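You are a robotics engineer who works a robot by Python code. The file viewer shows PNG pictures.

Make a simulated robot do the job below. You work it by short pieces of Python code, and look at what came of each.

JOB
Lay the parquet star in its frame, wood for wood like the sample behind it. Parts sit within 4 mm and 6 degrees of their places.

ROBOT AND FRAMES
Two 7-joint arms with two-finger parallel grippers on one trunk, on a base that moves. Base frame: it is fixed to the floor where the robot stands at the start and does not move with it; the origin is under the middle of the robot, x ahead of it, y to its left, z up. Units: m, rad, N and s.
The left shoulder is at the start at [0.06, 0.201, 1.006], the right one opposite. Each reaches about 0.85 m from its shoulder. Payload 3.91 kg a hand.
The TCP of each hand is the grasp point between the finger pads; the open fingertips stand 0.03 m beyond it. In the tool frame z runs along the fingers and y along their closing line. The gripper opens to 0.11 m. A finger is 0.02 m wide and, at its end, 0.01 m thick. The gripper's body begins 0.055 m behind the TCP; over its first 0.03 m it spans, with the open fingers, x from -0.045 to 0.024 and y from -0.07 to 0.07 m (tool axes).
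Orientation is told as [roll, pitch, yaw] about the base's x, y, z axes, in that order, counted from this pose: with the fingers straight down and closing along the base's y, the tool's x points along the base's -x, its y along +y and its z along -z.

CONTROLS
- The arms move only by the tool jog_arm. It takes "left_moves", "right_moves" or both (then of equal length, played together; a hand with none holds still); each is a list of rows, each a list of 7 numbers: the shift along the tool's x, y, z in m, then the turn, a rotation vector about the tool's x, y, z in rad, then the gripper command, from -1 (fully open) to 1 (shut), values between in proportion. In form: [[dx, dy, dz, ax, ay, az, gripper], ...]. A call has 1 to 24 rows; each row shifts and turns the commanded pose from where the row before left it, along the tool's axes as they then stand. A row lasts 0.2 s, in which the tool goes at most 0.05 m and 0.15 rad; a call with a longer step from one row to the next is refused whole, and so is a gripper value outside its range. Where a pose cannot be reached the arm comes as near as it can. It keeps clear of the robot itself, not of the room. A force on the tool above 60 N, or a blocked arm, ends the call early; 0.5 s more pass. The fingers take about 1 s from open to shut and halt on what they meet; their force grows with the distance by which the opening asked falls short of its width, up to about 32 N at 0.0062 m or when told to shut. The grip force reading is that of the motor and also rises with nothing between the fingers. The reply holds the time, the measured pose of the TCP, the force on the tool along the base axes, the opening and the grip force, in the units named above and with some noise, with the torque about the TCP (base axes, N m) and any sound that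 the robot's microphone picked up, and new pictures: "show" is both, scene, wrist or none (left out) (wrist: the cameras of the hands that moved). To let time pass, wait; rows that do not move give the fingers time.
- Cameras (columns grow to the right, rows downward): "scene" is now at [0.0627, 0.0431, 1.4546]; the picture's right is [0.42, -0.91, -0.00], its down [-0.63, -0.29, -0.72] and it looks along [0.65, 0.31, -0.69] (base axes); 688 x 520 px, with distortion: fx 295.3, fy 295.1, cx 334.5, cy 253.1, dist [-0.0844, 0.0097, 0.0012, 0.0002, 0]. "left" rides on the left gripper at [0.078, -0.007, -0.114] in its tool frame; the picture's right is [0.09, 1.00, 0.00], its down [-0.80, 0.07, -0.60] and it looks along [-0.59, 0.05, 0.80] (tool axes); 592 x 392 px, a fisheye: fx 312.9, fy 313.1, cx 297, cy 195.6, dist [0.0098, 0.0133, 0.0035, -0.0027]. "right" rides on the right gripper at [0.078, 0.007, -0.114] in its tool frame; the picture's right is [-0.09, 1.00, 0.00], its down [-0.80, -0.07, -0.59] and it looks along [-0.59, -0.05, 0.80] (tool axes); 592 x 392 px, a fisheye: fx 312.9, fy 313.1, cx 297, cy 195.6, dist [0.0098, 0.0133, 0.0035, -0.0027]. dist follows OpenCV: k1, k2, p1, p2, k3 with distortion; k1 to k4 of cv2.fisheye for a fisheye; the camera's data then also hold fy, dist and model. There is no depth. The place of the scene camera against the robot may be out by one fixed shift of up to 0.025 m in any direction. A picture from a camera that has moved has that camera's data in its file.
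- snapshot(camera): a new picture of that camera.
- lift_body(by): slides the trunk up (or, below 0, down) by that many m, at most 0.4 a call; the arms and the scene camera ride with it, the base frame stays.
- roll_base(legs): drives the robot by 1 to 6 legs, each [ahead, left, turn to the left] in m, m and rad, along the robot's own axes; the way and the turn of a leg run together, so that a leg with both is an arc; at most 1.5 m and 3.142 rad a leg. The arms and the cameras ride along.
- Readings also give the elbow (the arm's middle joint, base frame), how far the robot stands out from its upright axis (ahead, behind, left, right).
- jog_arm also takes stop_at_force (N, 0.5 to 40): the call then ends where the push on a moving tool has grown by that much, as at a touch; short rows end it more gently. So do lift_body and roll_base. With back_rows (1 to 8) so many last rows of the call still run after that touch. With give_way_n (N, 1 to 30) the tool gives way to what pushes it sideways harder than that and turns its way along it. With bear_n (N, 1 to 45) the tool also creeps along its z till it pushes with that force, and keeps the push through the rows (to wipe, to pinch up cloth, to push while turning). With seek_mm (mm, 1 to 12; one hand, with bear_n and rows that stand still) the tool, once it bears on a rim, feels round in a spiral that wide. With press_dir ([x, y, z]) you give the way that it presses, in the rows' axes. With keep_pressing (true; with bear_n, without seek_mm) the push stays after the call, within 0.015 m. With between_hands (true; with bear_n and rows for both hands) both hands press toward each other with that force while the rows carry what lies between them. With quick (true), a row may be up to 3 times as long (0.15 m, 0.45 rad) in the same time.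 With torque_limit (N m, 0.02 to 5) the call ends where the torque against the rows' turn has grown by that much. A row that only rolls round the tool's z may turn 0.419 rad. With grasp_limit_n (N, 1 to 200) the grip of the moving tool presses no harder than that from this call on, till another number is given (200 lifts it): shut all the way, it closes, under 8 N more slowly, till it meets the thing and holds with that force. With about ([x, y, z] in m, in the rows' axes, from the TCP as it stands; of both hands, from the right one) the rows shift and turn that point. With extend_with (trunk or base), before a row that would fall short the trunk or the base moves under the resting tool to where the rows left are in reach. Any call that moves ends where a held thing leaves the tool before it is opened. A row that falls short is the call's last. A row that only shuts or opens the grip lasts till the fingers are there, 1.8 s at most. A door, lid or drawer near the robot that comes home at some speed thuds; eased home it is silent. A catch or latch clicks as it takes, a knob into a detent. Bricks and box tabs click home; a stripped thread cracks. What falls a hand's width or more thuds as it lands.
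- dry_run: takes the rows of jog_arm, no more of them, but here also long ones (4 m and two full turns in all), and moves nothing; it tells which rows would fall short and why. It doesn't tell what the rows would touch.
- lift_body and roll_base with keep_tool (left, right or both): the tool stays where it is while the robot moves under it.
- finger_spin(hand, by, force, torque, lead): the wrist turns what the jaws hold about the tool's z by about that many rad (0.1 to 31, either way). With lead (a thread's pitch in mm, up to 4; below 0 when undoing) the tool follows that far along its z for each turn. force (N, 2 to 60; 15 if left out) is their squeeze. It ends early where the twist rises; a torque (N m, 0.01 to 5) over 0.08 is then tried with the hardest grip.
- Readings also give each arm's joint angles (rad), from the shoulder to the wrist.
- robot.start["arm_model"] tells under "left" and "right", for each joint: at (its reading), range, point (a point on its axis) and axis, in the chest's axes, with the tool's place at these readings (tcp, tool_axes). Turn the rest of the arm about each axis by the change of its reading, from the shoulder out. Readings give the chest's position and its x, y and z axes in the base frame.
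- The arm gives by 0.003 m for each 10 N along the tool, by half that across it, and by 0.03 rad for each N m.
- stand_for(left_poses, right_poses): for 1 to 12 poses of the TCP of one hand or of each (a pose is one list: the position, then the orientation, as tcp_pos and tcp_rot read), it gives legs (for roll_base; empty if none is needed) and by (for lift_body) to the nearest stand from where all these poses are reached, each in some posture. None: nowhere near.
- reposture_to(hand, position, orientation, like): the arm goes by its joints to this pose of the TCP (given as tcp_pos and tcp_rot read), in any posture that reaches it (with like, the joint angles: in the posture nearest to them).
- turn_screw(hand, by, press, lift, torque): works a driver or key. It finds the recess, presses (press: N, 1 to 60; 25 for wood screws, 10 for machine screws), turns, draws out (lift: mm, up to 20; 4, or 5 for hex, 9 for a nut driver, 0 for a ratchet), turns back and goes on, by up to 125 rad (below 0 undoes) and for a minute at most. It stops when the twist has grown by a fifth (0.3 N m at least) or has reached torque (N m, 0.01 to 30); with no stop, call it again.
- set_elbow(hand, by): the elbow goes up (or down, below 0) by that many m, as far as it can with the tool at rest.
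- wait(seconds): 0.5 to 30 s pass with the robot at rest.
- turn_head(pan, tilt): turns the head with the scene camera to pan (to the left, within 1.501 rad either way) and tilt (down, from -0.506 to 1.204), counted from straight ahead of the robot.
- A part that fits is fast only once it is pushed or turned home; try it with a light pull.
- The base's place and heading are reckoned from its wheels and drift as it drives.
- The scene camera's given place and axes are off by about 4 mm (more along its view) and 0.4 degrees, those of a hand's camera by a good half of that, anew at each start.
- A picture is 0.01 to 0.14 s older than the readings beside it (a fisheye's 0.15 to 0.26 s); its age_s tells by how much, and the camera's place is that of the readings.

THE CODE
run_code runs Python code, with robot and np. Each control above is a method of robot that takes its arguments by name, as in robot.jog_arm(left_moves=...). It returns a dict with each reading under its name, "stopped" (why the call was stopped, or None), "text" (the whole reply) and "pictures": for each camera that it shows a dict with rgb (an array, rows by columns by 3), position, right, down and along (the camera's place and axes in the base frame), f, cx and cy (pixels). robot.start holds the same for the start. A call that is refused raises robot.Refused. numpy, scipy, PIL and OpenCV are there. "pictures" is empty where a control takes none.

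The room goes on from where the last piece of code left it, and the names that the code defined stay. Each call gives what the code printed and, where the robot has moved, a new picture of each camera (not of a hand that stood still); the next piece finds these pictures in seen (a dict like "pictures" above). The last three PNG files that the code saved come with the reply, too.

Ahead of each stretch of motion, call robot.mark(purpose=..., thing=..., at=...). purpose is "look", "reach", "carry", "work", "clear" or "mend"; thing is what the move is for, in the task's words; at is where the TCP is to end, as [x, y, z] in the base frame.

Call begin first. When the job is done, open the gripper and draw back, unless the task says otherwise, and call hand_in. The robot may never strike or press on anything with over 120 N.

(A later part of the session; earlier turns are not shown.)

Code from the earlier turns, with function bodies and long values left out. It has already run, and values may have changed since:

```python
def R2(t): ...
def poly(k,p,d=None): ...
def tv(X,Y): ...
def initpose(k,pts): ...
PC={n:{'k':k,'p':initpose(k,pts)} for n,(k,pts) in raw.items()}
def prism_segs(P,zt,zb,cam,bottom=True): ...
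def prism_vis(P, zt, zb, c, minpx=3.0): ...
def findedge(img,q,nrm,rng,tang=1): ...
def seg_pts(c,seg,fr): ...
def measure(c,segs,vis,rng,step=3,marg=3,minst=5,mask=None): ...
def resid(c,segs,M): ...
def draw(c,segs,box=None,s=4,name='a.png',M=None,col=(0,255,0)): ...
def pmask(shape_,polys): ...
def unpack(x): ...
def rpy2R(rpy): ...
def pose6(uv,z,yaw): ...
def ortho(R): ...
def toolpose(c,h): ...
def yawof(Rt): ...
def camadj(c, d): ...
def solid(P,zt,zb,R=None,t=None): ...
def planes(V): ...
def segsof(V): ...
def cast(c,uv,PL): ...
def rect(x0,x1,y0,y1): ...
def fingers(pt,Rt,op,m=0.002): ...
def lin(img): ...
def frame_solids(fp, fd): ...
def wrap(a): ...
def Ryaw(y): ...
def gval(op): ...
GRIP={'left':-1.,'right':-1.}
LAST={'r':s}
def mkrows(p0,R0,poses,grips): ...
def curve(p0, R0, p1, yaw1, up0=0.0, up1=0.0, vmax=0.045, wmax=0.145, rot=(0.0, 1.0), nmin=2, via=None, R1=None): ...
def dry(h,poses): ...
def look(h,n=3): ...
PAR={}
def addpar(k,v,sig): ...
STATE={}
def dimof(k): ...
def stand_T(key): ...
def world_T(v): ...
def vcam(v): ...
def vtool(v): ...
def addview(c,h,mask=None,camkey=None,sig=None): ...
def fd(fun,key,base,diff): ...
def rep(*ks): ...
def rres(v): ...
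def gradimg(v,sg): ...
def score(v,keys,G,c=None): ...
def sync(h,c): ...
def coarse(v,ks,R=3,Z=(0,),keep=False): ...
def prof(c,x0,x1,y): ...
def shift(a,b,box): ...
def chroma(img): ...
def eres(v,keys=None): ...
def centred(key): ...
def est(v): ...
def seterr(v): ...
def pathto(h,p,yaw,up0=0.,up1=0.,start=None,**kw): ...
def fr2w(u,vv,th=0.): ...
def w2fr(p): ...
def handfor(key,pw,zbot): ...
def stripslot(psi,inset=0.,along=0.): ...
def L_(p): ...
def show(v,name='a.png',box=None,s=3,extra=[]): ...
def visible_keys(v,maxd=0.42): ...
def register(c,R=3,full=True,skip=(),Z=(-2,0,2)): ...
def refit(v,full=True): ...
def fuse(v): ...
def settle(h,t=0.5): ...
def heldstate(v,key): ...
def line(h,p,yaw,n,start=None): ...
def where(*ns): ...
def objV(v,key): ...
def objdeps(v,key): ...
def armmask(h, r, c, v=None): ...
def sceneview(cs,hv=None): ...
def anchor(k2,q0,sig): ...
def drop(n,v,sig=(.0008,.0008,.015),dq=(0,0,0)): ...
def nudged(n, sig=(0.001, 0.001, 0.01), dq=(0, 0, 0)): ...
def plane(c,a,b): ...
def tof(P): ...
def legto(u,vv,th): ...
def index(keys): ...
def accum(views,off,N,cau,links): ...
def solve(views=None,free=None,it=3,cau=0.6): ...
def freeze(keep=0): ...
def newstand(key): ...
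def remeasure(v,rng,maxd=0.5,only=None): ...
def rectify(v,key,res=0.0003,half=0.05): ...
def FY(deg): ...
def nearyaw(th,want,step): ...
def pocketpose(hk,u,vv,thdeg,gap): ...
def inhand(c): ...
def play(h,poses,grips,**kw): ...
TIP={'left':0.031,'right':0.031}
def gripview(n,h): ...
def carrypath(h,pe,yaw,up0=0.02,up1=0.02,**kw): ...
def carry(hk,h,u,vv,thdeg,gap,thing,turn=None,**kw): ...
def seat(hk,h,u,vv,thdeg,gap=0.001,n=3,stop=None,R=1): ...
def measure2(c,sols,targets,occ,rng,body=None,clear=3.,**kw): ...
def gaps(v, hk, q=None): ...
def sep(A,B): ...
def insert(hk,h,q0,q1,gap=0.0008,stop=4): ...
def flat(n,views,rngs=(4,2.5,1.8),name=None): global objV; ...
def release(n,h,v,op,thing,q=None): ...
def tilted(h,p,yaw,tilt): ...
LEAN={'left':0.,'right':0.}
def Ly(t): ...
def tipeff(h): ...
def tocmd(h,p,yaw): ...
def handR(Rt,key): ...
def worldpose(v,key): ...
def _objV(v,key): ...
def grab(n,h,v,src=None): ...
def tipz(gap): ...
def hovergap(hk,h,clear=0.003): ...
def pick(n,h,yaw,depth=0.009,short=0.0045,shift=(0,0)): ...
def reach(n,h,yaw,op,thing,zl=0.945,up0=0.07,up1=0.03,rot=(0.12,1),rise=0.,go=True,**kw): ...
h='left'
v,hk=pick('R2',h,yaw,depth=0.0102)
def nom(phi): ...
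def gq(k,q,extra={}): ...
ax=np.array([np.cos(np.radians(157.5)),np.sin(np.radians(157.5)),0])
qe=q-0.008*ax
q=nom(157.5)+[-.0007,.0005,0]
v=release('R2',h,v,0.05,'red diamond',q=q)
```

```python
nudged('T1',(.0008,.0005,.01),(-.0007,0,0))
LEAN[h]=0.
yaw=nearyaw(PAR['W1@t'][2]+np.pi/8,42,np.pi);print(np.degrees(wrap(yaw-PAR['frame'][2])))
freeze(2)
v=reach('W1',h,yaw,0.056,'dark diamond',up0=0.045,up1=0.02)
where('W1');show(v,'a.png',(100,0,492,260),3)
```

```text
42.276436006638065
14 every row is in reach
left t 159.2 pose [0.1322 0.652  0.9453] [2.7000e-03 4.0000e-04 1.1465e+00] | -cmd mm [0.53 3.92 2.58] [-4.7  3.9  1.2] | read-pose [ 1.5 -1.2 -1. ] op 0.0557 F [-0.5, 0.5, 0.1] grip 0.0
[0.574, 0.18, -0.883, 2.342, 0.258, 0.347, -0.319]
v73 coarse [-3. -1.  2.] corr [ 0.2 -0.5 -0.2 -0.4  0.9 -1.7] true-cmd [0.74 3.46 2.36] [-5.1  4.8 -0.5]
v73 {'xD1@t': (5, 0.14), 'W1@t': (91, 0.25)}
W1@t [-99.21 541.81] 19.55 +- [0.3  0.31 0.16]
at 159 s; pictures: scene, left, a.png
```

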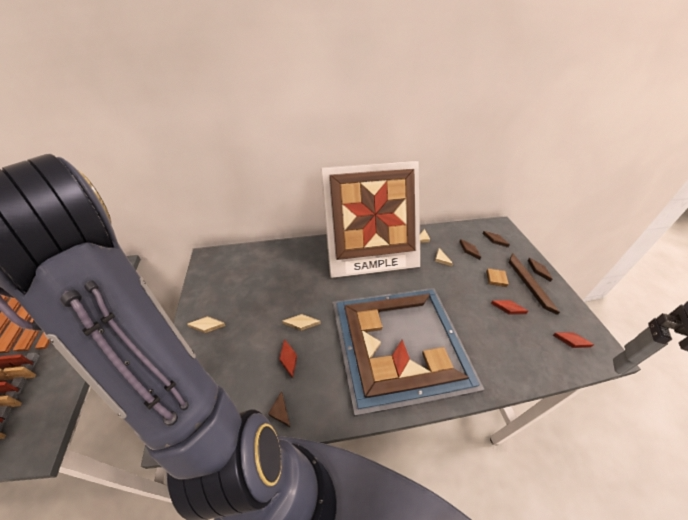

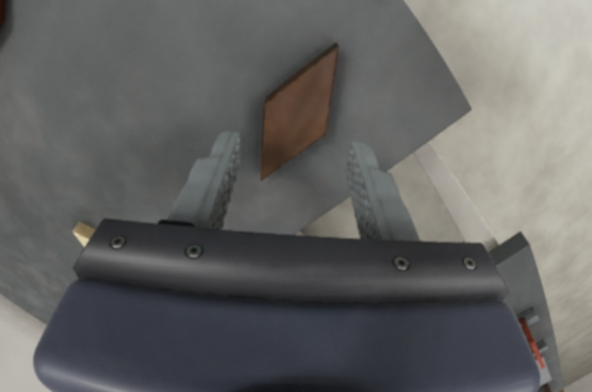

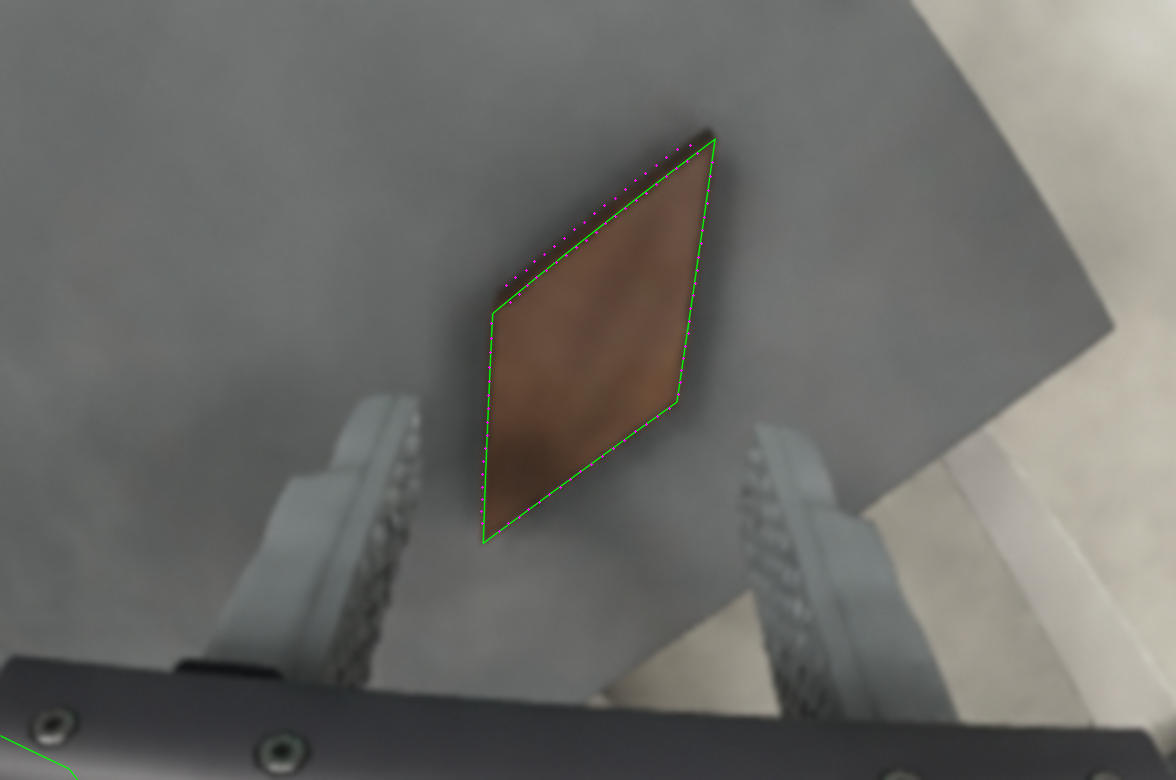

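```python
yaw=nearyaw(PAR['W1@t'][2]+np.pi/8,42,np.pi)
v,hk=pick('W1',h,yaw,depth=0.009)
show(v,'a.png',(150,40,442,240),3)
e135=np.array([np.cos(np.radians(135)),np.sin(np.radians(135)),0]);e45=np.array([np.cos(np.radians(45)),np.sin(np.radians(45)),0])
for a,b in ((0,0),(0,.0003),(-.003,0),(-.003,.0003),(-.003,-.0003),(.0005,0)):
    q=nom(112.5)+a*e135+b*e45;print(a,b,gq('D',q),'| 67.5',gq('D',nom(67.5),{'W1':('D',q)}))
```

```text
left t 161.9 pose [0.1303 0.6484 0.8979] [-0.0033 -0.0021  1.1454] | -cmd mm [0.38 2.98 1.75] [-5.   0.2  3.7] | read-pose [1.1 1.6 0.8] op 0.0397 F [-0.5, 1.0, 1.9] grip 18.9
true-cmd [0.98 3.89 2.06] [-4.5  2.   3.6]
v74 {'xD1@t': (5, 0.19), 'W1@h': (78, 0.16)}
W1@h x,y mm [0.16 0.07] deg -22.17 depth 9.32 tilt [2.  1.8]
0 0 {'B1': 2.26, 'T2': 1.0, 'S3': -0.09, 'R2': 1.17} | 67.5 {'B1': 2.27, 'T2': 0.11, 'S2': 1.74, 'R2': 1.8, 'W1': 0.91}
0 0.0003 {'B1': 2.04, 'T2': 0.7, 'S3': 0.12, 'R2': 1.47} | 67.5 {'B1': 2.27, 'T2': 0.11, 'S2': 1.74, 'R2': 1.8, 'W1': 0.7}
-0.003 0 {'B1': 4.38, 'T2': 1.0, 'S3': 2.05, 'R2': 1.17} | 67.5 {'B1': 2.27, 'T2': 0.11, 'S2': 1.74, 'R2': 1.8, 'W1': -1.21}
-0.003 0.0003 {'B1': 4.17, 'T2': 0.7, 'S3': 2.26, 'R2': 1.47} | 67.5 {'B1': 2.27, 'T2': 0.11, 'S2': 1.74, 'R2': 1.8, 'W1': -1.43}
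-0.003 -0.0003 {'B1': 4.59, 'T2': 1.3, 'S3': 1.84, 'R2': 0.87} | 67.5 {'B1': 2.27, 'T2': 0.11, 'S2': 1.74, 'R2': 1.8, 'W1': -1.0}
0.0005 0 {'B1': 1.9, 'T2': 1.0, 'S3': -0.45, 'R2': 1.17} | 67.5 {'B1': 2.27, 'T2': 0.11, 'S2': 1.74, 'R2': 1.8, 'W1': 1.26}
at 162 s; pictures: scene, left, a.png
```

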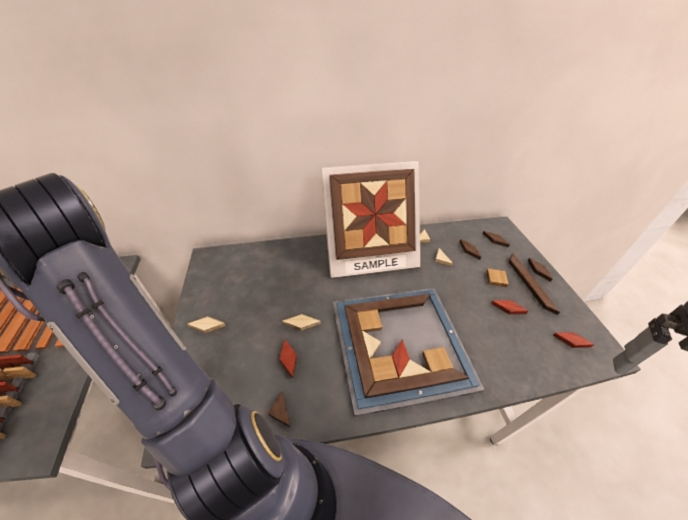

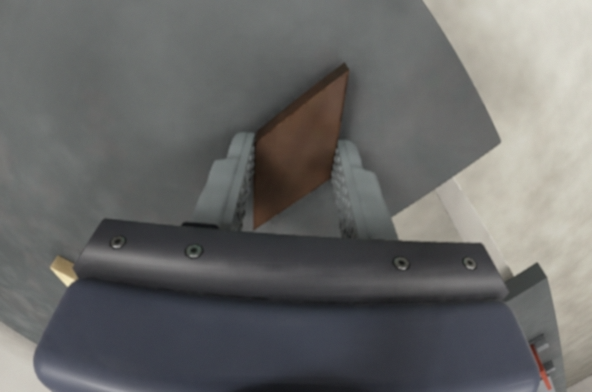

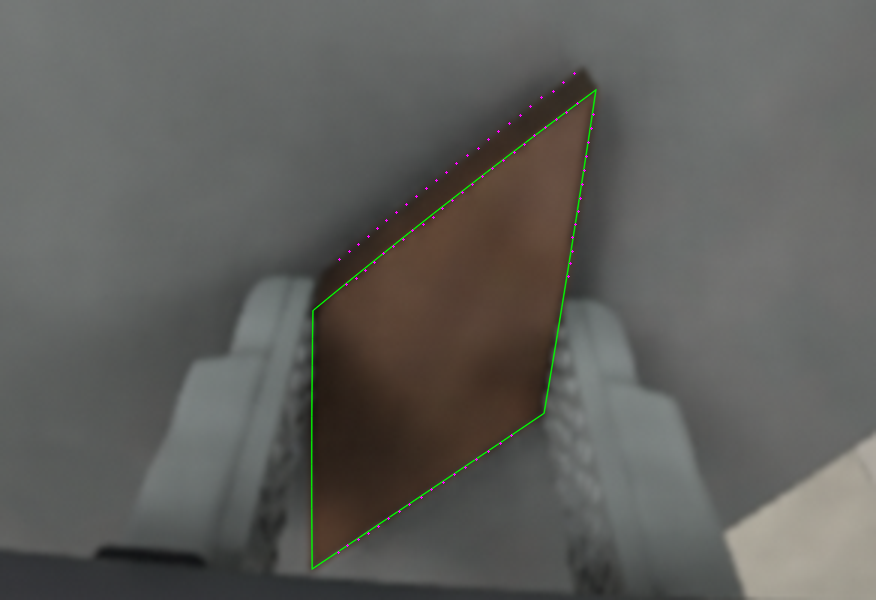

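```python
qe=nom(112.5)-0.003*e135;qe[2]=-67.5
v=carry(hk,h,*qe,hovergap(hk,h,0.004),'dark diamond',up0=0.03,up1=0.02)
print(gaps(v,hk));where('R2','T2','S3','T1');show(v,'a.png',(100,0,492,260),3)
```

```text
22 every row is in reach
left t 167.7 pose [0.4008 0.2292 0.9293] [-0.0024  0.0026 -0.3844] | -cmd mm [-0.99  3.07  2.89] [-6.7  4.7 -0.5] | read-pose [-0.2 -0.8 -0.7] op 0.0397 F [-0.5, 0.0, 0.0] grip 19.0
[-0.24, 0.02, -0.41] [0.03, -0.02, 0.0] [-0.597, 0.883, -0.44, 1.822, 0.007, 0.59, 0.086]
v75 coarse [-1.  1.  2.] corr [-0.3 -0.5  0.1 -1.3 -0.5 -0.3] true-cmd [-1.32  2.55  3.01] [-8.   4.2 -0.8]
v75 {'rim0': (7, 0.18), 'rim1': (69, 0.14), 'rim2': (63, 0.07), 'rim3': (40, 0.18), 'xD2@t': (23, 0.17), 'S1@f': (46, 0.14), 'B1@fff': (68, 0.19), 'W1@h': (77, 0.25), 'T1@fff': (23, 0.24), 'B2@f': (68, 0.38), 'T2@ff': (6, 0.22), 'B3@f': (4, 0.04), 'S2@f': (9, 0.17), 'S3@f': (38, 0.15), 'R2@f': (23, 0.36), 'scr1': (12, 0.18), 'scr2': (12, 0.24)}
held in frame: u,v mm [-17.93  49.08] deg -67.6 bottom over floor 19.49 tilt mrad [ 3.4 -0.8]
tips over tops 10.19
{'B1': 2.64, 'T2': -0.54, 'S3': 2.59, 'R2': 2.5}
R2@f [-50.39  19.71] 158.73 +- [0.26 0.18 0.14]
T2@ff [ 0.57 78.22] 179.9 +- [0.18 0.17 0.15]
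S3@f [-69.4   70.41] 89.36 +- [0.16 0.16 0.08]
T1@fff [-79.38  -0.15] -88.79 +- [0.24 0.34 0.44]
at 168 s; pictures: scene, left, a.png
```

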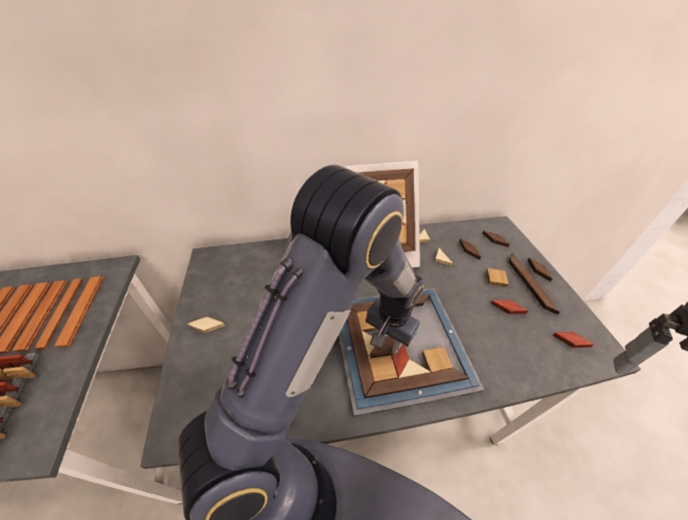

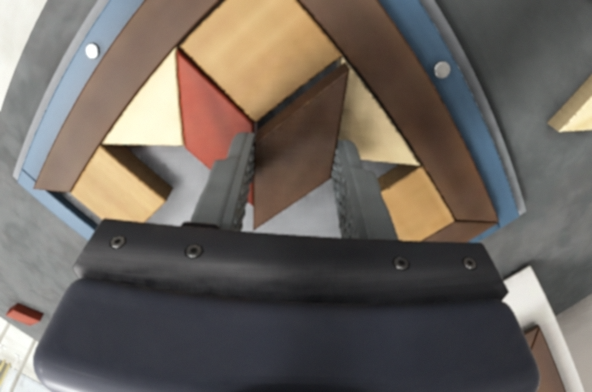

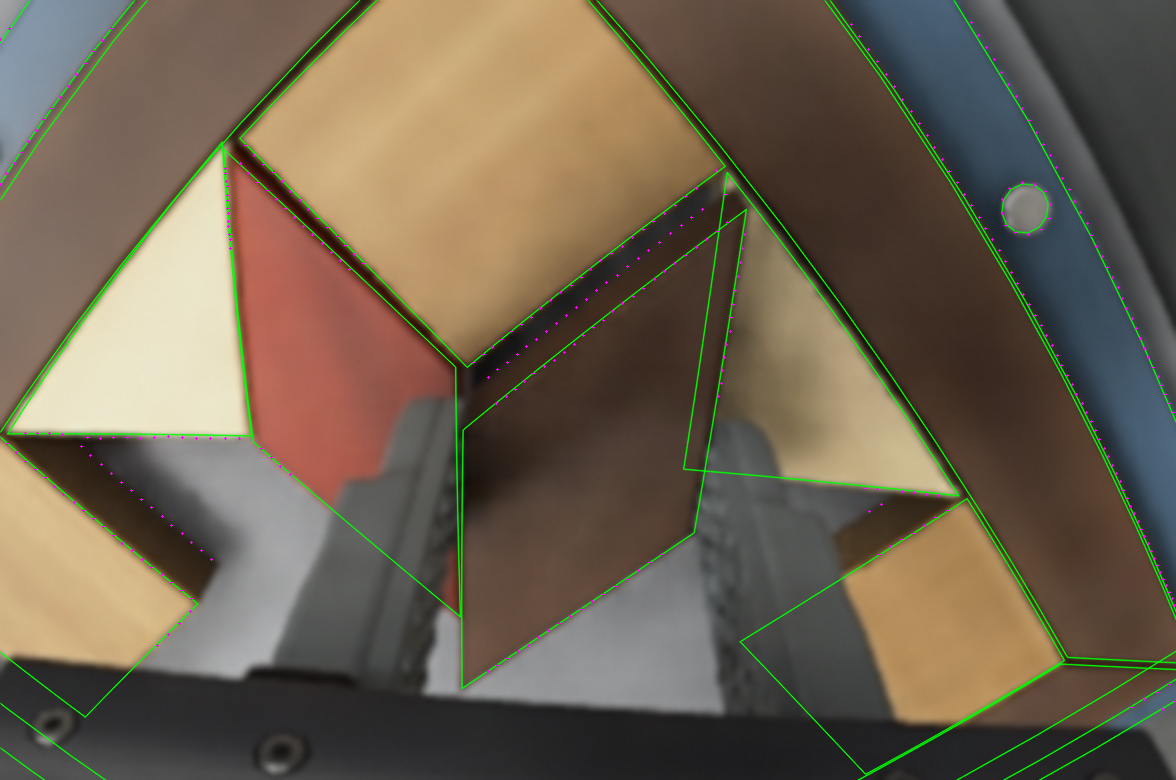

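```python
def centre_in(k,q,e,pair,rots=np.arange(-1.5,1.6,0.25),wrot=0.15):
    best=None
    for b in np.arange(-.003,.00301,.00005):
        for rr in rots:
            qq=q+b*e+[0,0,rr];A=poly(k,fr2w(qq[0],qq[1],np.radians(qq[2])),dimof(k))
            s=min(sep(A,poly(PC[m]['k'],PAR[STATE[m]],dimof(PC[m]['k']))) for m in pair)*1e3-wrot*abs(rr)
            if best is None or s>best[0]: best=(s,qq)
    return best[1]
qe=nom(112.5)-0.003*e135;qe[2]=-67.5
qe=centre_in('D',qe,e45,['T2','R2']);print(qe,gq('D',qe))
qf=qe+0.0036*e135;print(qf,(qf-nom(112.5))*1e3,gq('D',qf),gq('D',nom(67.5),{'W1':('D',qf)}))
v=insert(hk,h,qe,qf,gap=0.001)
show(v,'a.png',(100,0,492,260),3)
```

```text
[-1.88090354e-02  4.69605003e-02 -6.62500000e+01] {'T2': 1.44, 'S3': 0.6, 'R2': 1.41}
[-2.13546199e-02  4.95060847e-02 -6.62500000e+01] [-8.48528137e-01  0.00000000e+00 -1.78750000e+05] {'B1': 2.7, 'T2': 1.4, 'S3': -1.97, 'R2': 1.49} {'B1': 2.27, 'T2': 0.12, 'S2': 1.72, 'R2': 2.01, 'W1': 0.7}
left t 169.8 pose [0.3972 0.2275 0.9194] [ 0.0033 -0.0032 -0.3615] | -cmd mm [-1.17  2.39  2.17] [-6.5 -0.7 -1.1] | read-pose [-0.4  1.6  0.4] op 0.0397 F [-0.1, 0.6, 0.5] grip 18.5
F u,v,z [0.08 0.22] -0.34 [0.0, 0.03, -0.03]
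v76 coarse [ 0. -1.  0.] corr [ 0.   0.3  0.6 -1.1  0.2 -2. ] true-cmd [-1.14  2.69  2.82] [-7.5 -0.5 -3.1]
v76 {'rim0': (6, 0.08), 'rim1': (73, 0.18), 'rim2': (67, 0.06), 'rim3': (40, 0.14), 'xD2@t': (19, 0.15), 'S1@f': (44, 0.21), 'B1@fff': (72, 0.19), 'W1@h': (49, 0.14), 'T1@fff': (33, 0.23), 'B2@f': (74, 0.3), 'T2@ff': (6, 0.28), 'B3@f': (1, 0.03), 'S2@f': (8, 0.31), 'S3@f': (18, 0.38), 'R2@f': (35, 0.36), 'scr1': (12, 0.24), 'scr2': (11, 0.61)}
held in frame: u,v mm [-21.06  49.54] deg -66.39 bottom over floor 10.11 tilt mrad [-4.  -1.2]
tips over tops 0.81 {'B1': 2.62, 'T2': 1.16, 'S3': -1.54, 'R2': 1.64}
at 170 s; pictures: scene, left, a.png
```

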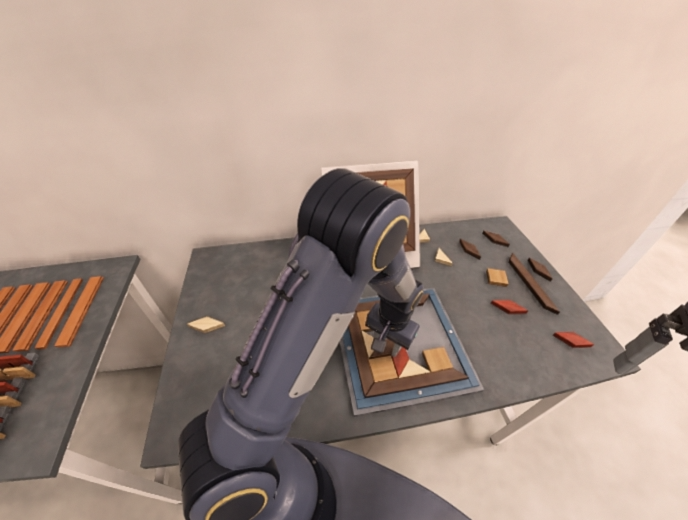

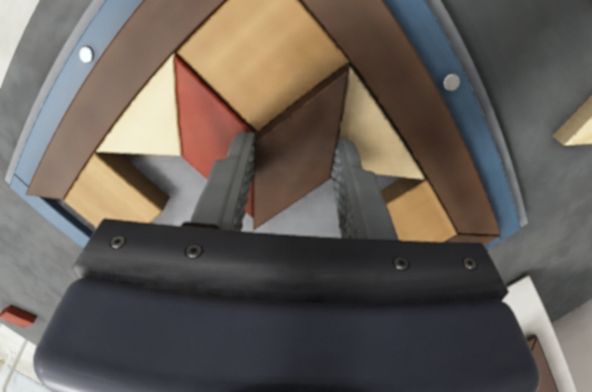

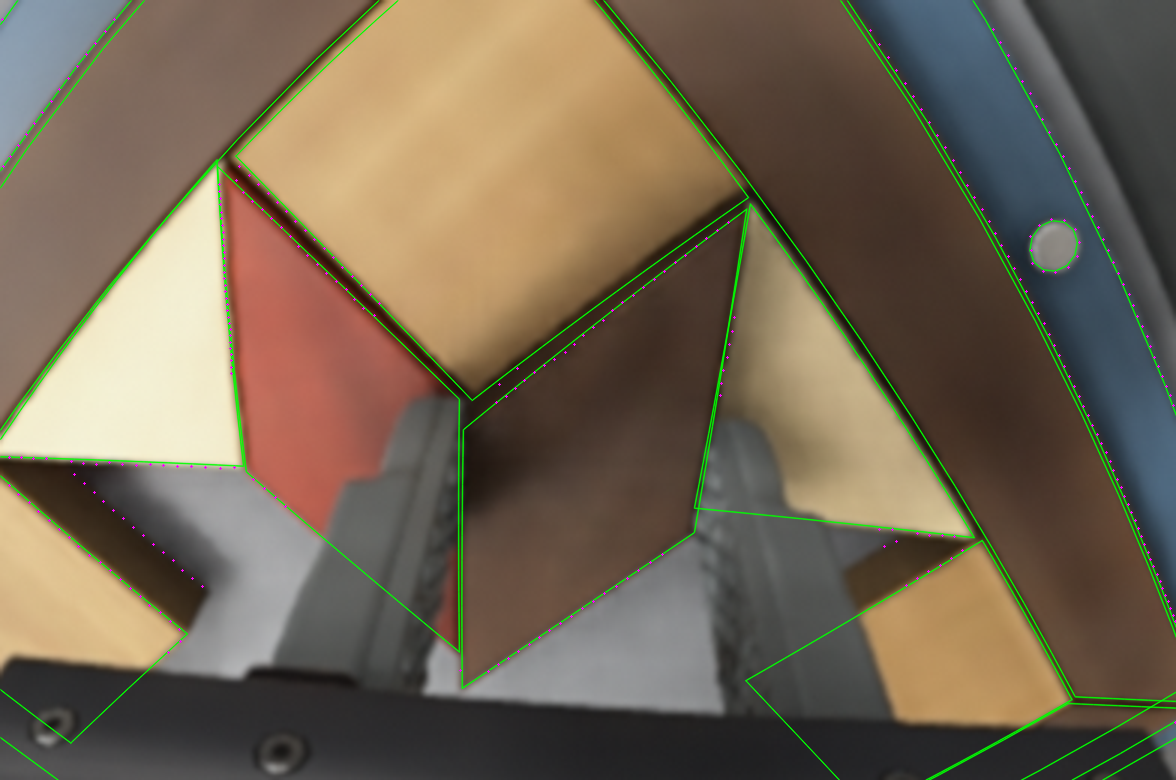

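```python
def renudge(n,v,sig=(.001,.001,.015),dq=(0,0,0)):
    old=STATE[n];nudged(n,sig,dq);v['objs']=[STATE[n] if k==old else k for k in v['objs']];v['M'].pop(old,None)
    for rng in (3,2): remeasure(v,rng);solve([v],[STATE[n],v['id']],cau=1,it=2)
    refit(v);seterr(v);where(n)
renudge('S3',v,(.001,.0006,.012),(-.0012,0.0002,0))
heldstate(v,hk);print(gaps(v,hk))
v=release('W1',h,v,0.05,'dark diamond')
where('R2','T2','S3');flat('W1',[v]);show(v,'a.png',(100,0,492,260),3)
```

```text
S3@ff [-71.09  70.43] 90.25 +- [0.23 0.23 0.36]
held in frame: u,v mm [-21.08  49.53] deg -66.38 bottom over floor 10.13 tilt mrad [-4.1 -1.3]
{'B1': 2.63, 'T2': 1.19, 'S3': 0.54, 'R2': 1.63}
left t 170.9 pose [0.3968 0.2274 0.9188] [ 0.0038 -0.002  -0.3615] | -cmd mm [-1.58  2.28  1.58] [-5.6  0.3 -1.1] | read-pose [-0.4  1.7  0.4] op 0.0498 F [1.4, 0.0, -0.8] grip 0.1
v77 {'rim0': (6, 0.15), 'rim1': (74, 0.13), 'rim2': (67, 0.1), 'rim3': (38, 0.12), 'xD2@t': (19, 0.12), 'S1@f': (42, 0.18), 'B1@fff': (73, 0.26), 'W1@f': (20, 0.06), 'T1@fff': (28, 0.16), 'B2@f': (76, 0.19), 'T2@ff': (4, 0.08), 'B3@f': (1, 0.01), 'S2@f': (4, 0.42), 'S3@ff': (23, 0.15), 'R2@f': (35, 0.27), 'scr1': (12, 0.27), 'scr2': (12, 0.58)}
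W1@f [-21.06  49.53] -66.98 +- [0.84 1.83 0.5 ]
R2@f [-50.55  19.58] 158.79 +- [0.23 0.17 0.11]
T2@ff [ 0.55 78.2 ] 179.86 +- [0.17 0.17 0.15]
S3@ff [-71.11  70.42] 90.38 +- [0.22 0.2  0.3 ]
W1 shift [ 0.   0.  -0.5  0.   0.3 -0. ] +- [ 2.6  5.  48.9  4.4 87.6 98.2] corner heights [-0.  0.  0.  0.]
at 171 s; pictures: scene, left, a.png
```

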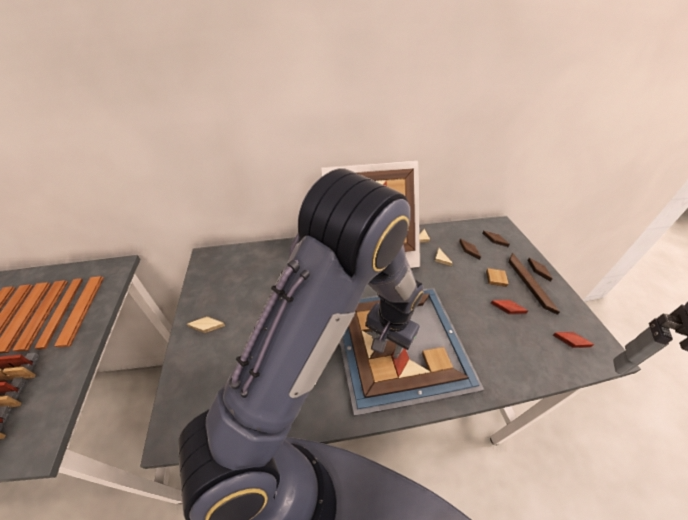

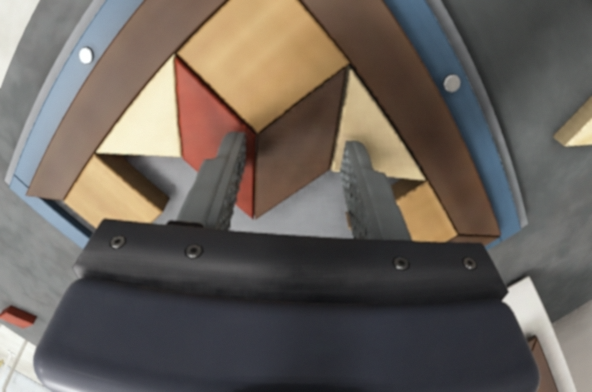

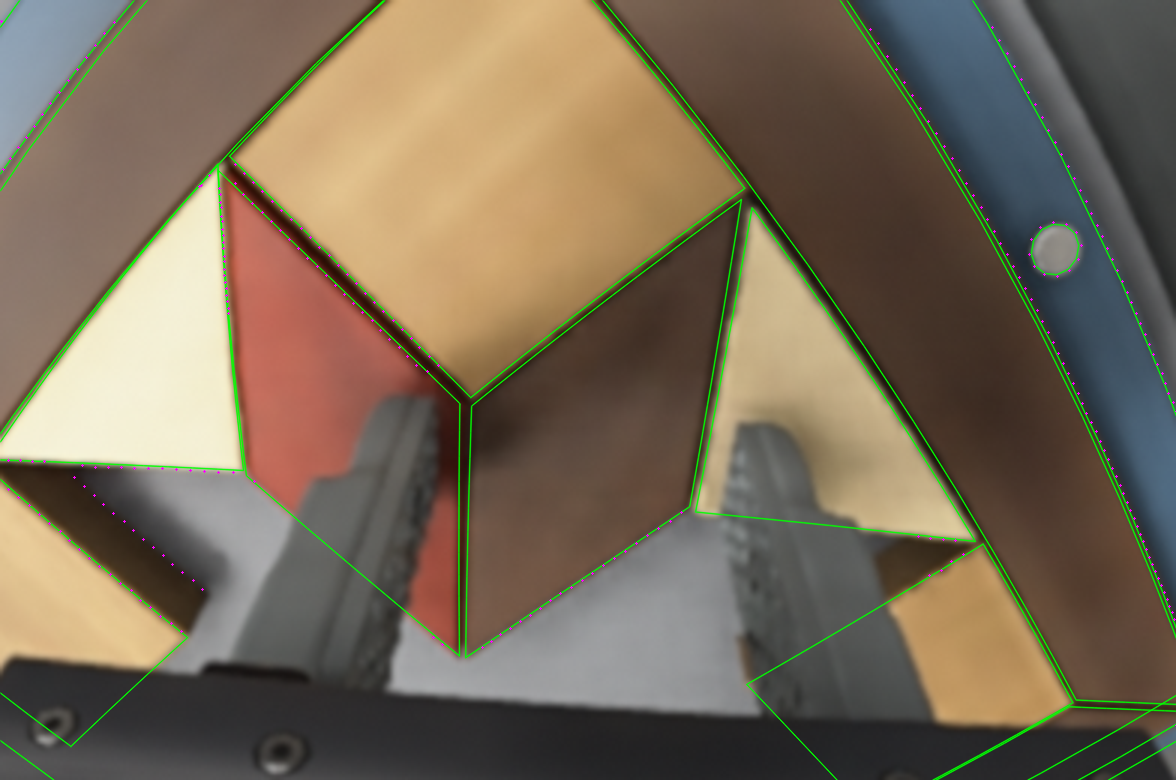

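```python
yaw=nearyaw(PAR['R1@t'][2]-np.pi/8,-15,np.pi);print(np.degrees(wrap(yaw-PAR['frame'][2])))
freeze(2)
v=reach('R1',h,yaw,0.056,'red diamond',up0=0.04,up1=0.02)
where('R1','W1','R2');show(v,'a.png',(100,0,492,260),3)
```

```text
-14.717787780463162
8 every row is in reach
left t 174.1 pose [0.322  0.4692 0.9455] [-0.0019  0.0024  0.1528] | -cmd mm [-0.37  4.7   3.1 ] [-7.7  3.4  2.5] | read-pose [ 1.1 -0.7 -2.2] op 0.0558 F [-0.3, 0.5, -0.2] grip 0.1
[-0.267, 0.483, -0.735, 2.243, -0.014, 0.394, -0.035]
v78 coarse [0. 0. 0.] corr [ 0.9 -0.8 -1.9  0.5  0.3 -1.9] true-cmd [0.56 3.9  1.23] [-7.2  3.7  0.6]
v78 {'rim0': (15, 0.05), 'rim1': (101, 0.32), 'xD1@t': (42, 0.13), 'xD2@t': (24, 0.1), 'B1@fff': (50, 0.31), 'R1@t': (57, 0.22), 'W1@f': (3, 0.07), 'T2@ff': (10, 0.19), 'B3@f': (43, 0.17), 'S2@f': (19, 0.23), 'scr1': (7, 0.22)}
R1@t [  2.98 297.75] 7.79 +- [0.19 0.18 0.06]
W1@f [-21.09  49.53] -66.9 +- [0.83 1.83 0.46]
R2@f [-50.55  19.58] 158.78 +- [0.23 0.17 0.11]
at 174 s; pictures: scene, left, a.png
```

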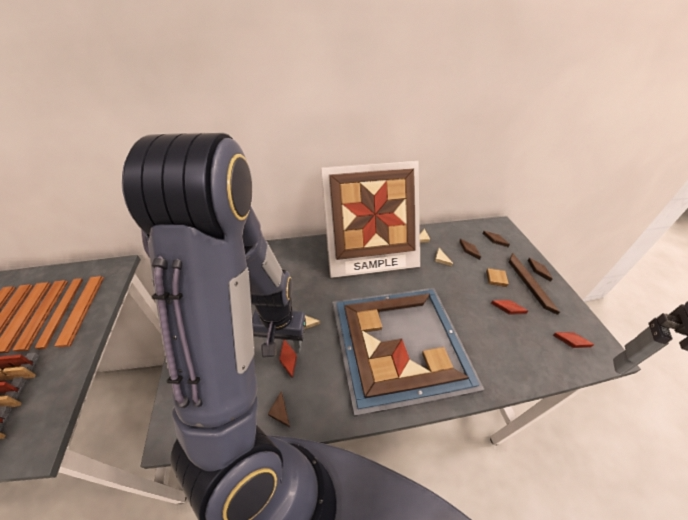

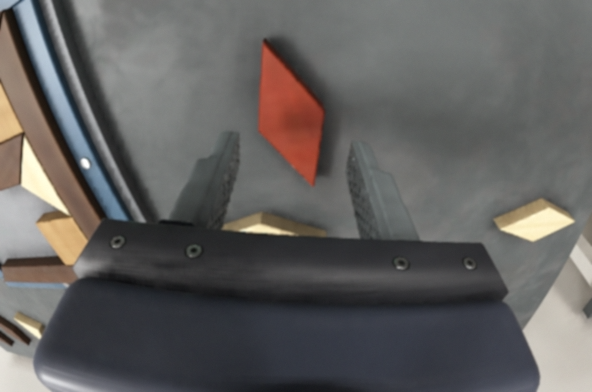

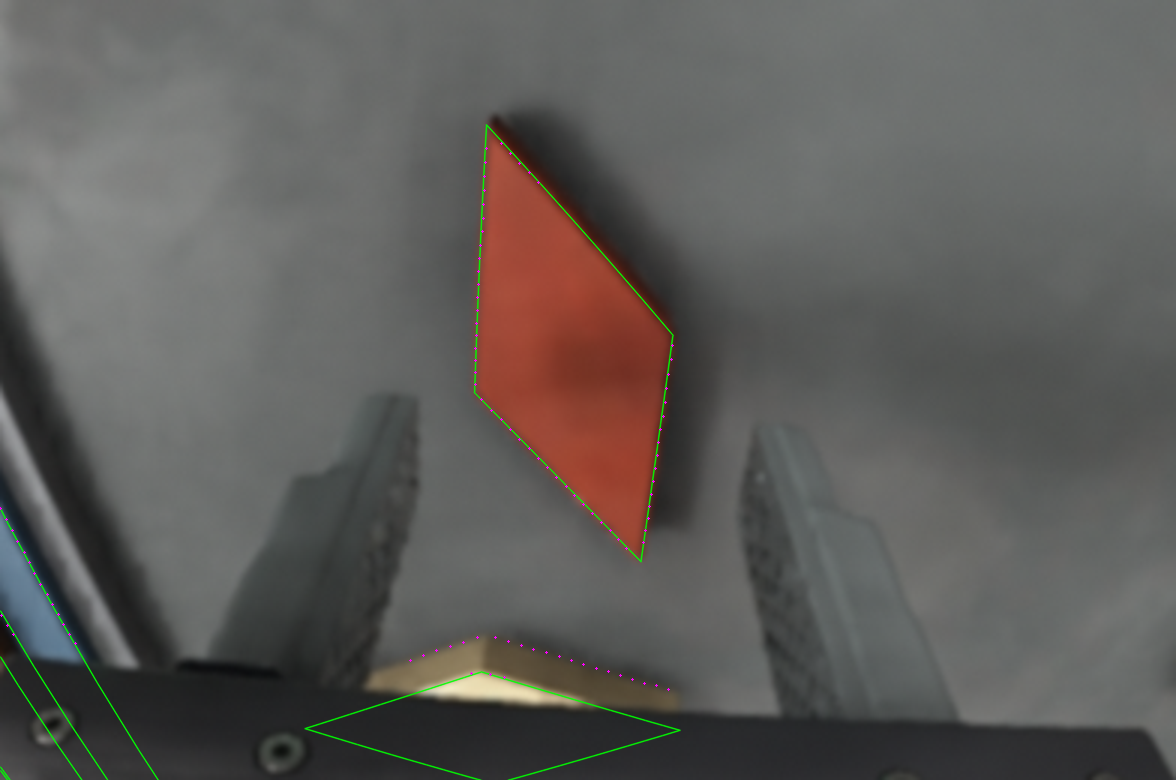

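```python
yaw=nearyaw(PAR['R1@t'][2]-np.pi/8,-15,np.pi)
v,hk=pick('R1',h,yaw,depth=0.009)
show(v,'b.png',(150,40,442,240),3)
dep=TIP[h]+PAR[hk][3];assert 0.0078<dep<0.011 and LAST['r'][h+'_gripper_force']>14
e90=np.array([0,1.,0]);e0=np.array([1.,0,0])
qe=nom(67.5)-0.003*e90+0.0004*e0;print(gq('D',qe))
v=carry(hk,h,*qe,hovergap(hk,h,0.004),'red diamond',up0=0.02,up1=0.015)
print(gaps(v,hk));where('W1','R2','T2','S2');show(v,'a.png',(100,0,492,260),3)
```

```text
left t 175.9 pose [0.3191 0.4647 0.8996] [ 0.002  -0.0002  0.1502] | -cmd mm [-1.53  3.24  2.53] [-5.7  3.1  0.3] | read-pose [ 1.2 -0.3 -0.6] op 0.0398 F [-0.1, 0.7, -0.2] grip 18.2
true-cmd [-1.01  3.43  1.86] [-5.9  4.   0.9]
v79 {'rim1': (69, 0.15), 'xD1@t': (40, 0.13), 'B1@fff': (30, 0.16), 'R1@h': (84, 0.23), 'T2@ff': (8, 0.08), 'B3@f': (17, 0.06), 'S2@f': (16, 0.08)}
R1@h x,y mm [ 1.7  -0.03] deg 22.47 depth 8.33 tilt [-1.3  0.4]
{'W1': 1.41, 'T2': 2.53, 'S2': 1.32, 'R2': 2.59}
16 every row is in reach
left t 180.5 pose [0.4349 0.2422 0.9297] [7.0000e-04 2.0000e-03 1.1926e+00] | -cmd mm [-2.76  2.79  2.41] [-7.1  2.7 -0.5] | read-pose [ 2.  -0.7  0.8] op 0.0398 F [-0.1, 1.3, -0.5] grip 19.1
[-0.08, 0.46, -0.58] [0.0, -0.02, -0.02] [-0.77, 1.058, -0.827, 1.716, 0.559, 0.73, 1.173]
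v80 coarse [0. 0. 0.] corr [ 1.6 -0.4  0.4  0.3  1.4 -0.2] true-cmd [-1.16  2.43  2.85] [-6.8  4.1 -0.7]
v80 {'rim0': (41, 0.11), 'rim1': (43, 0.08), 'rim2': (32, 0.05), 'rim3': (26, 0.11), 'B1@fff': (45, 0.09), 'R1@h': (82, 0.32), 'W1@f': (21, 0.23), 'xT@t': (40, 0.12), 'B2@f': (37, 0.05), 'B3@f': (141, 0.15), 'S3@ff': (25, 0.17), 'R2@f': (23, 0.41), 'scr0': (7, 0.17)}
held in frame: u,v mm [21.43 47.94] deg 67.41 bottom over floor 19.42 tilt mrad [2. 2.]
tips over tops 10.99
{'B1': 3.89, 'W1': 1.72, 'T2': 1.96, 'S2': 0.73, 'R2': 2.96}
W1@f [-21.    49.57] -66.84 +- [0.83 1.83 0.34]
R2@f [-50.46  19.59] 158.75 +- [0.22 0.17 0.11]
T2@ff [ 0.53 78.21] 179.86 +- [0.17 0.16 0.15]
S2@f [70.87 70.61] 89.98 +- [0.16 0.17 0.13]
at 181 s; pictures: scene, left, b.png, a.png
```

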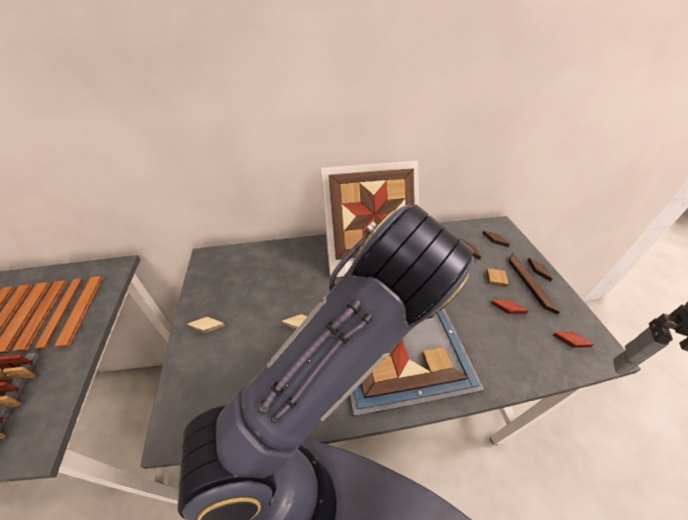

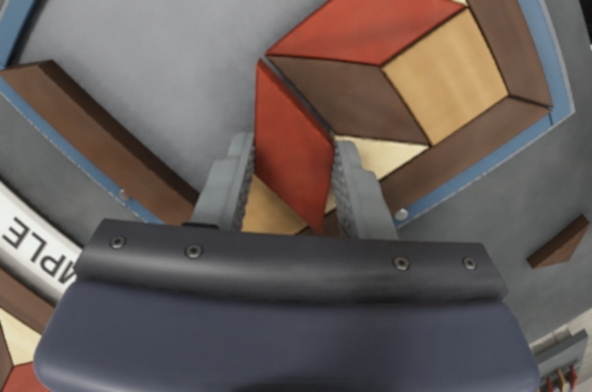

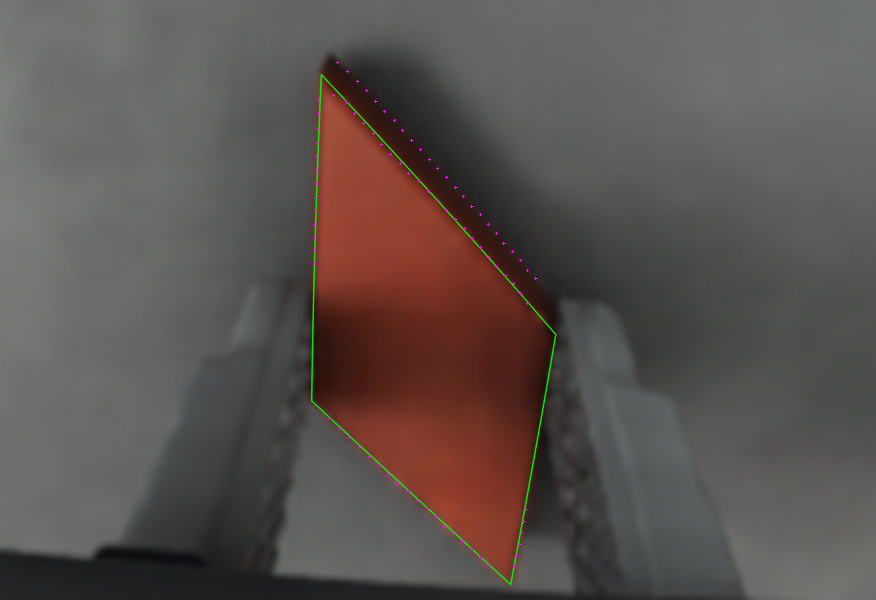

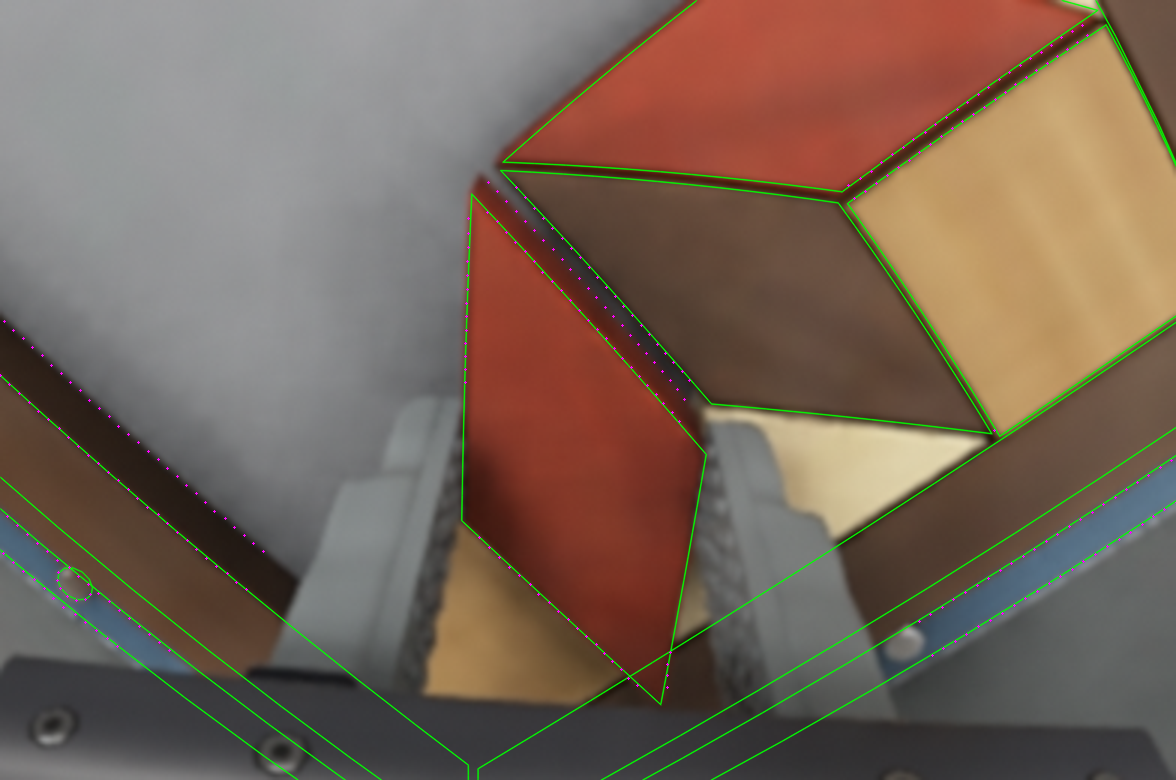

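```python
qe=centre_in('D',nom(67.5)-0.0025*e90,e0,['W1','S2'],wrot=0.4);print(qe,gq('D',qe))
qf=nom(67.5)+[0.0002,0.0016,0];print(gq('D',qf))
v=insert(hk,h,qe,qf,gap=0.001)
show(v,'a.png',(100,0,492,260),3)
```

```text
[2.09560917e-02 4.70060847e-02 6.75000000e+01] {'B1': 4.8, 'W1': 1.31, 'T2': 2.21, 'S2': 1.27, 'R2': 2.55}
{'B1': 0.7, 'W1': 1.07, 'T2': -0.87, 'S2': 1.52, 'R2': 3.12}
left t 182.7 pose [0.4342 0.2442 0.9202] [1.0000e-04 3.0000e-03 1.1917e+00] | -cmd mm [-1.49  2.26  2.82] [-10.    4.6  -2.9] | read-pose [ 0.7 -0.8 -0.1] op 0.0398 F [0.9, -1.4, 0.2] grip 18.5
F u,v,z [-0.01 -0.81] -0.69 [-0.02, -0.02, -0.01]
v81 coarse [0. 1. 0.] corr [ 0.7 -0.1  0.4  0.4  1.2 -0.8] true-cmd [-0.83  2.17  3.24] [-9.5  5.8 -3.8]
v81 {'rim0': (35, 0.09), 'rim1': (45, 0.09), 'rim2': (31, 0.04), 'rim3': (9, 0.1), 'B1@fff': (48, 0.07), 'R1@h': (56, 0.25), 'xT@t': (38, 0.1), 'B2@f': (39, 0.05), 'B3@f': (143, 0.13), 'S3@ff': (26, 0.11), 'R2@f': (23, 0.26), 'scr0': (7, 0.12)}
held in frame: u,v mm [20.84 50.74] deg 67.35 bottom over floor 9.88 tilt mrad [1.9 2.9]
tips over tops 1.38 {'B1': 1.12, 'W1': 1.08, 'T2': -0.4, 'S2': 1.28, 'R2': 2.87}
at 183 s; pictures: scene, left, a.png
```

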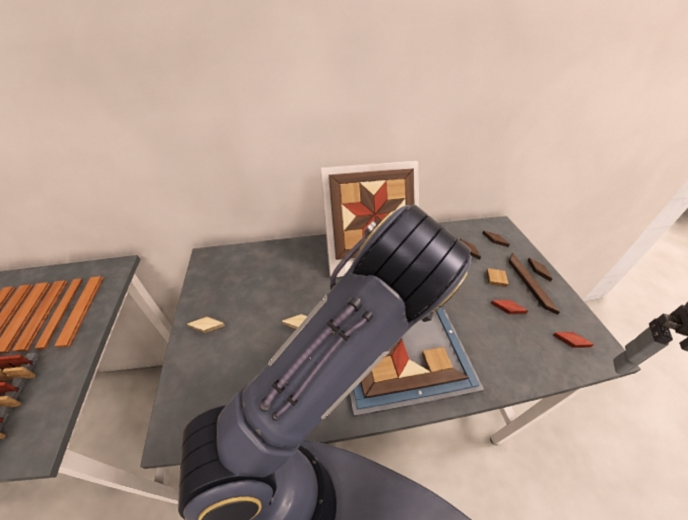

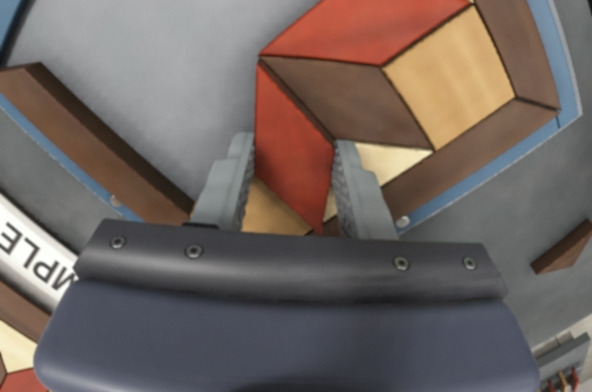

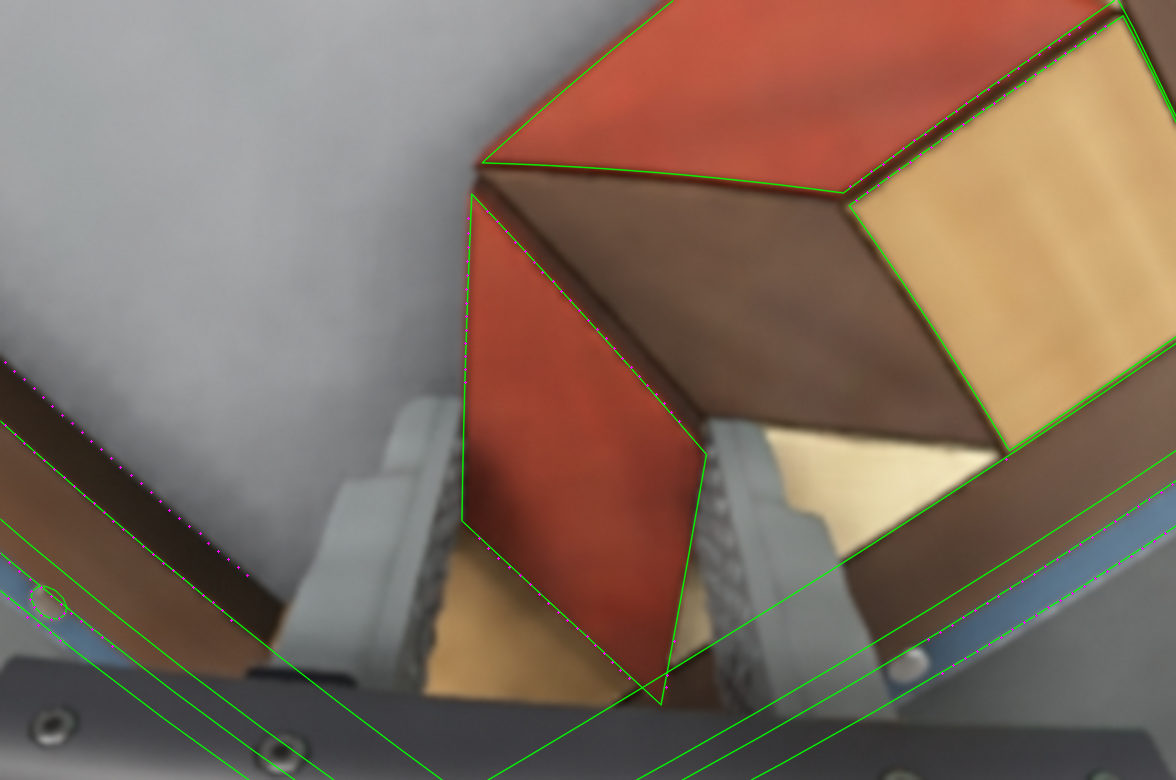

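```python
nudged('T2',(.0007,.0007,.012),(-.0003,.0003,0))
v=release('R1',h,v,0.05,'red diamond')
where('W1','T2','S2');flat('R1',[v]);show(v,'a.png',(100,0,492,260),3)
```

```text
left t 183.9 pose [0.4348 0.244  0.9213] [ 0.0073 -0.0043  1.191 ] | -cmd mm [-0.89  2.02  3.94] [-0.5  8.6 -3.6] | read-pose [ 0.7 -0.7 -0.8] op 0.0498 F [-0.7, 0.6, 0.4] grip 0.0
v82 {'rim0': (35, 0.09), 'rim1': (42, 0.09), 'rim2': (31, 0.08), 'rim3': (9, 0.06), 'B1@fff': (47, 0.08), 'R1@f': (33, 0.16), 'xT@t': (39, 0.06), 'B2@f': (38, 0.05), 'T2@fff': (10, 0.2), 'B3@f': (137, 0.14), 'S3@ff': (26, 0.12), 'R2@f': (23, 0.19), 'scr0': (7, 0.09)}
R1@f [20.79 50.78] 68.15 +- [0.75 1.86 0.22]
W1@f [-21.01  49.57] -66.83 +- [0.83 1.83 0.34]
T2@fff [-0.14 78.89] -179.77 +- [0.39 0.68 0.59]
S2@f [70.88 70.61] 89.98 +- [0.16 0.17 0.13]
R1 shift [ -0.1  -0.   -6.9   2.3 -10.   16.3] +- [ 3.5  3.6  9.1  2.7 87.5 91.5] corner heights [1.5 2.5 3.1 2. ]
at 184 s; pictures: scene, left, a.png
```

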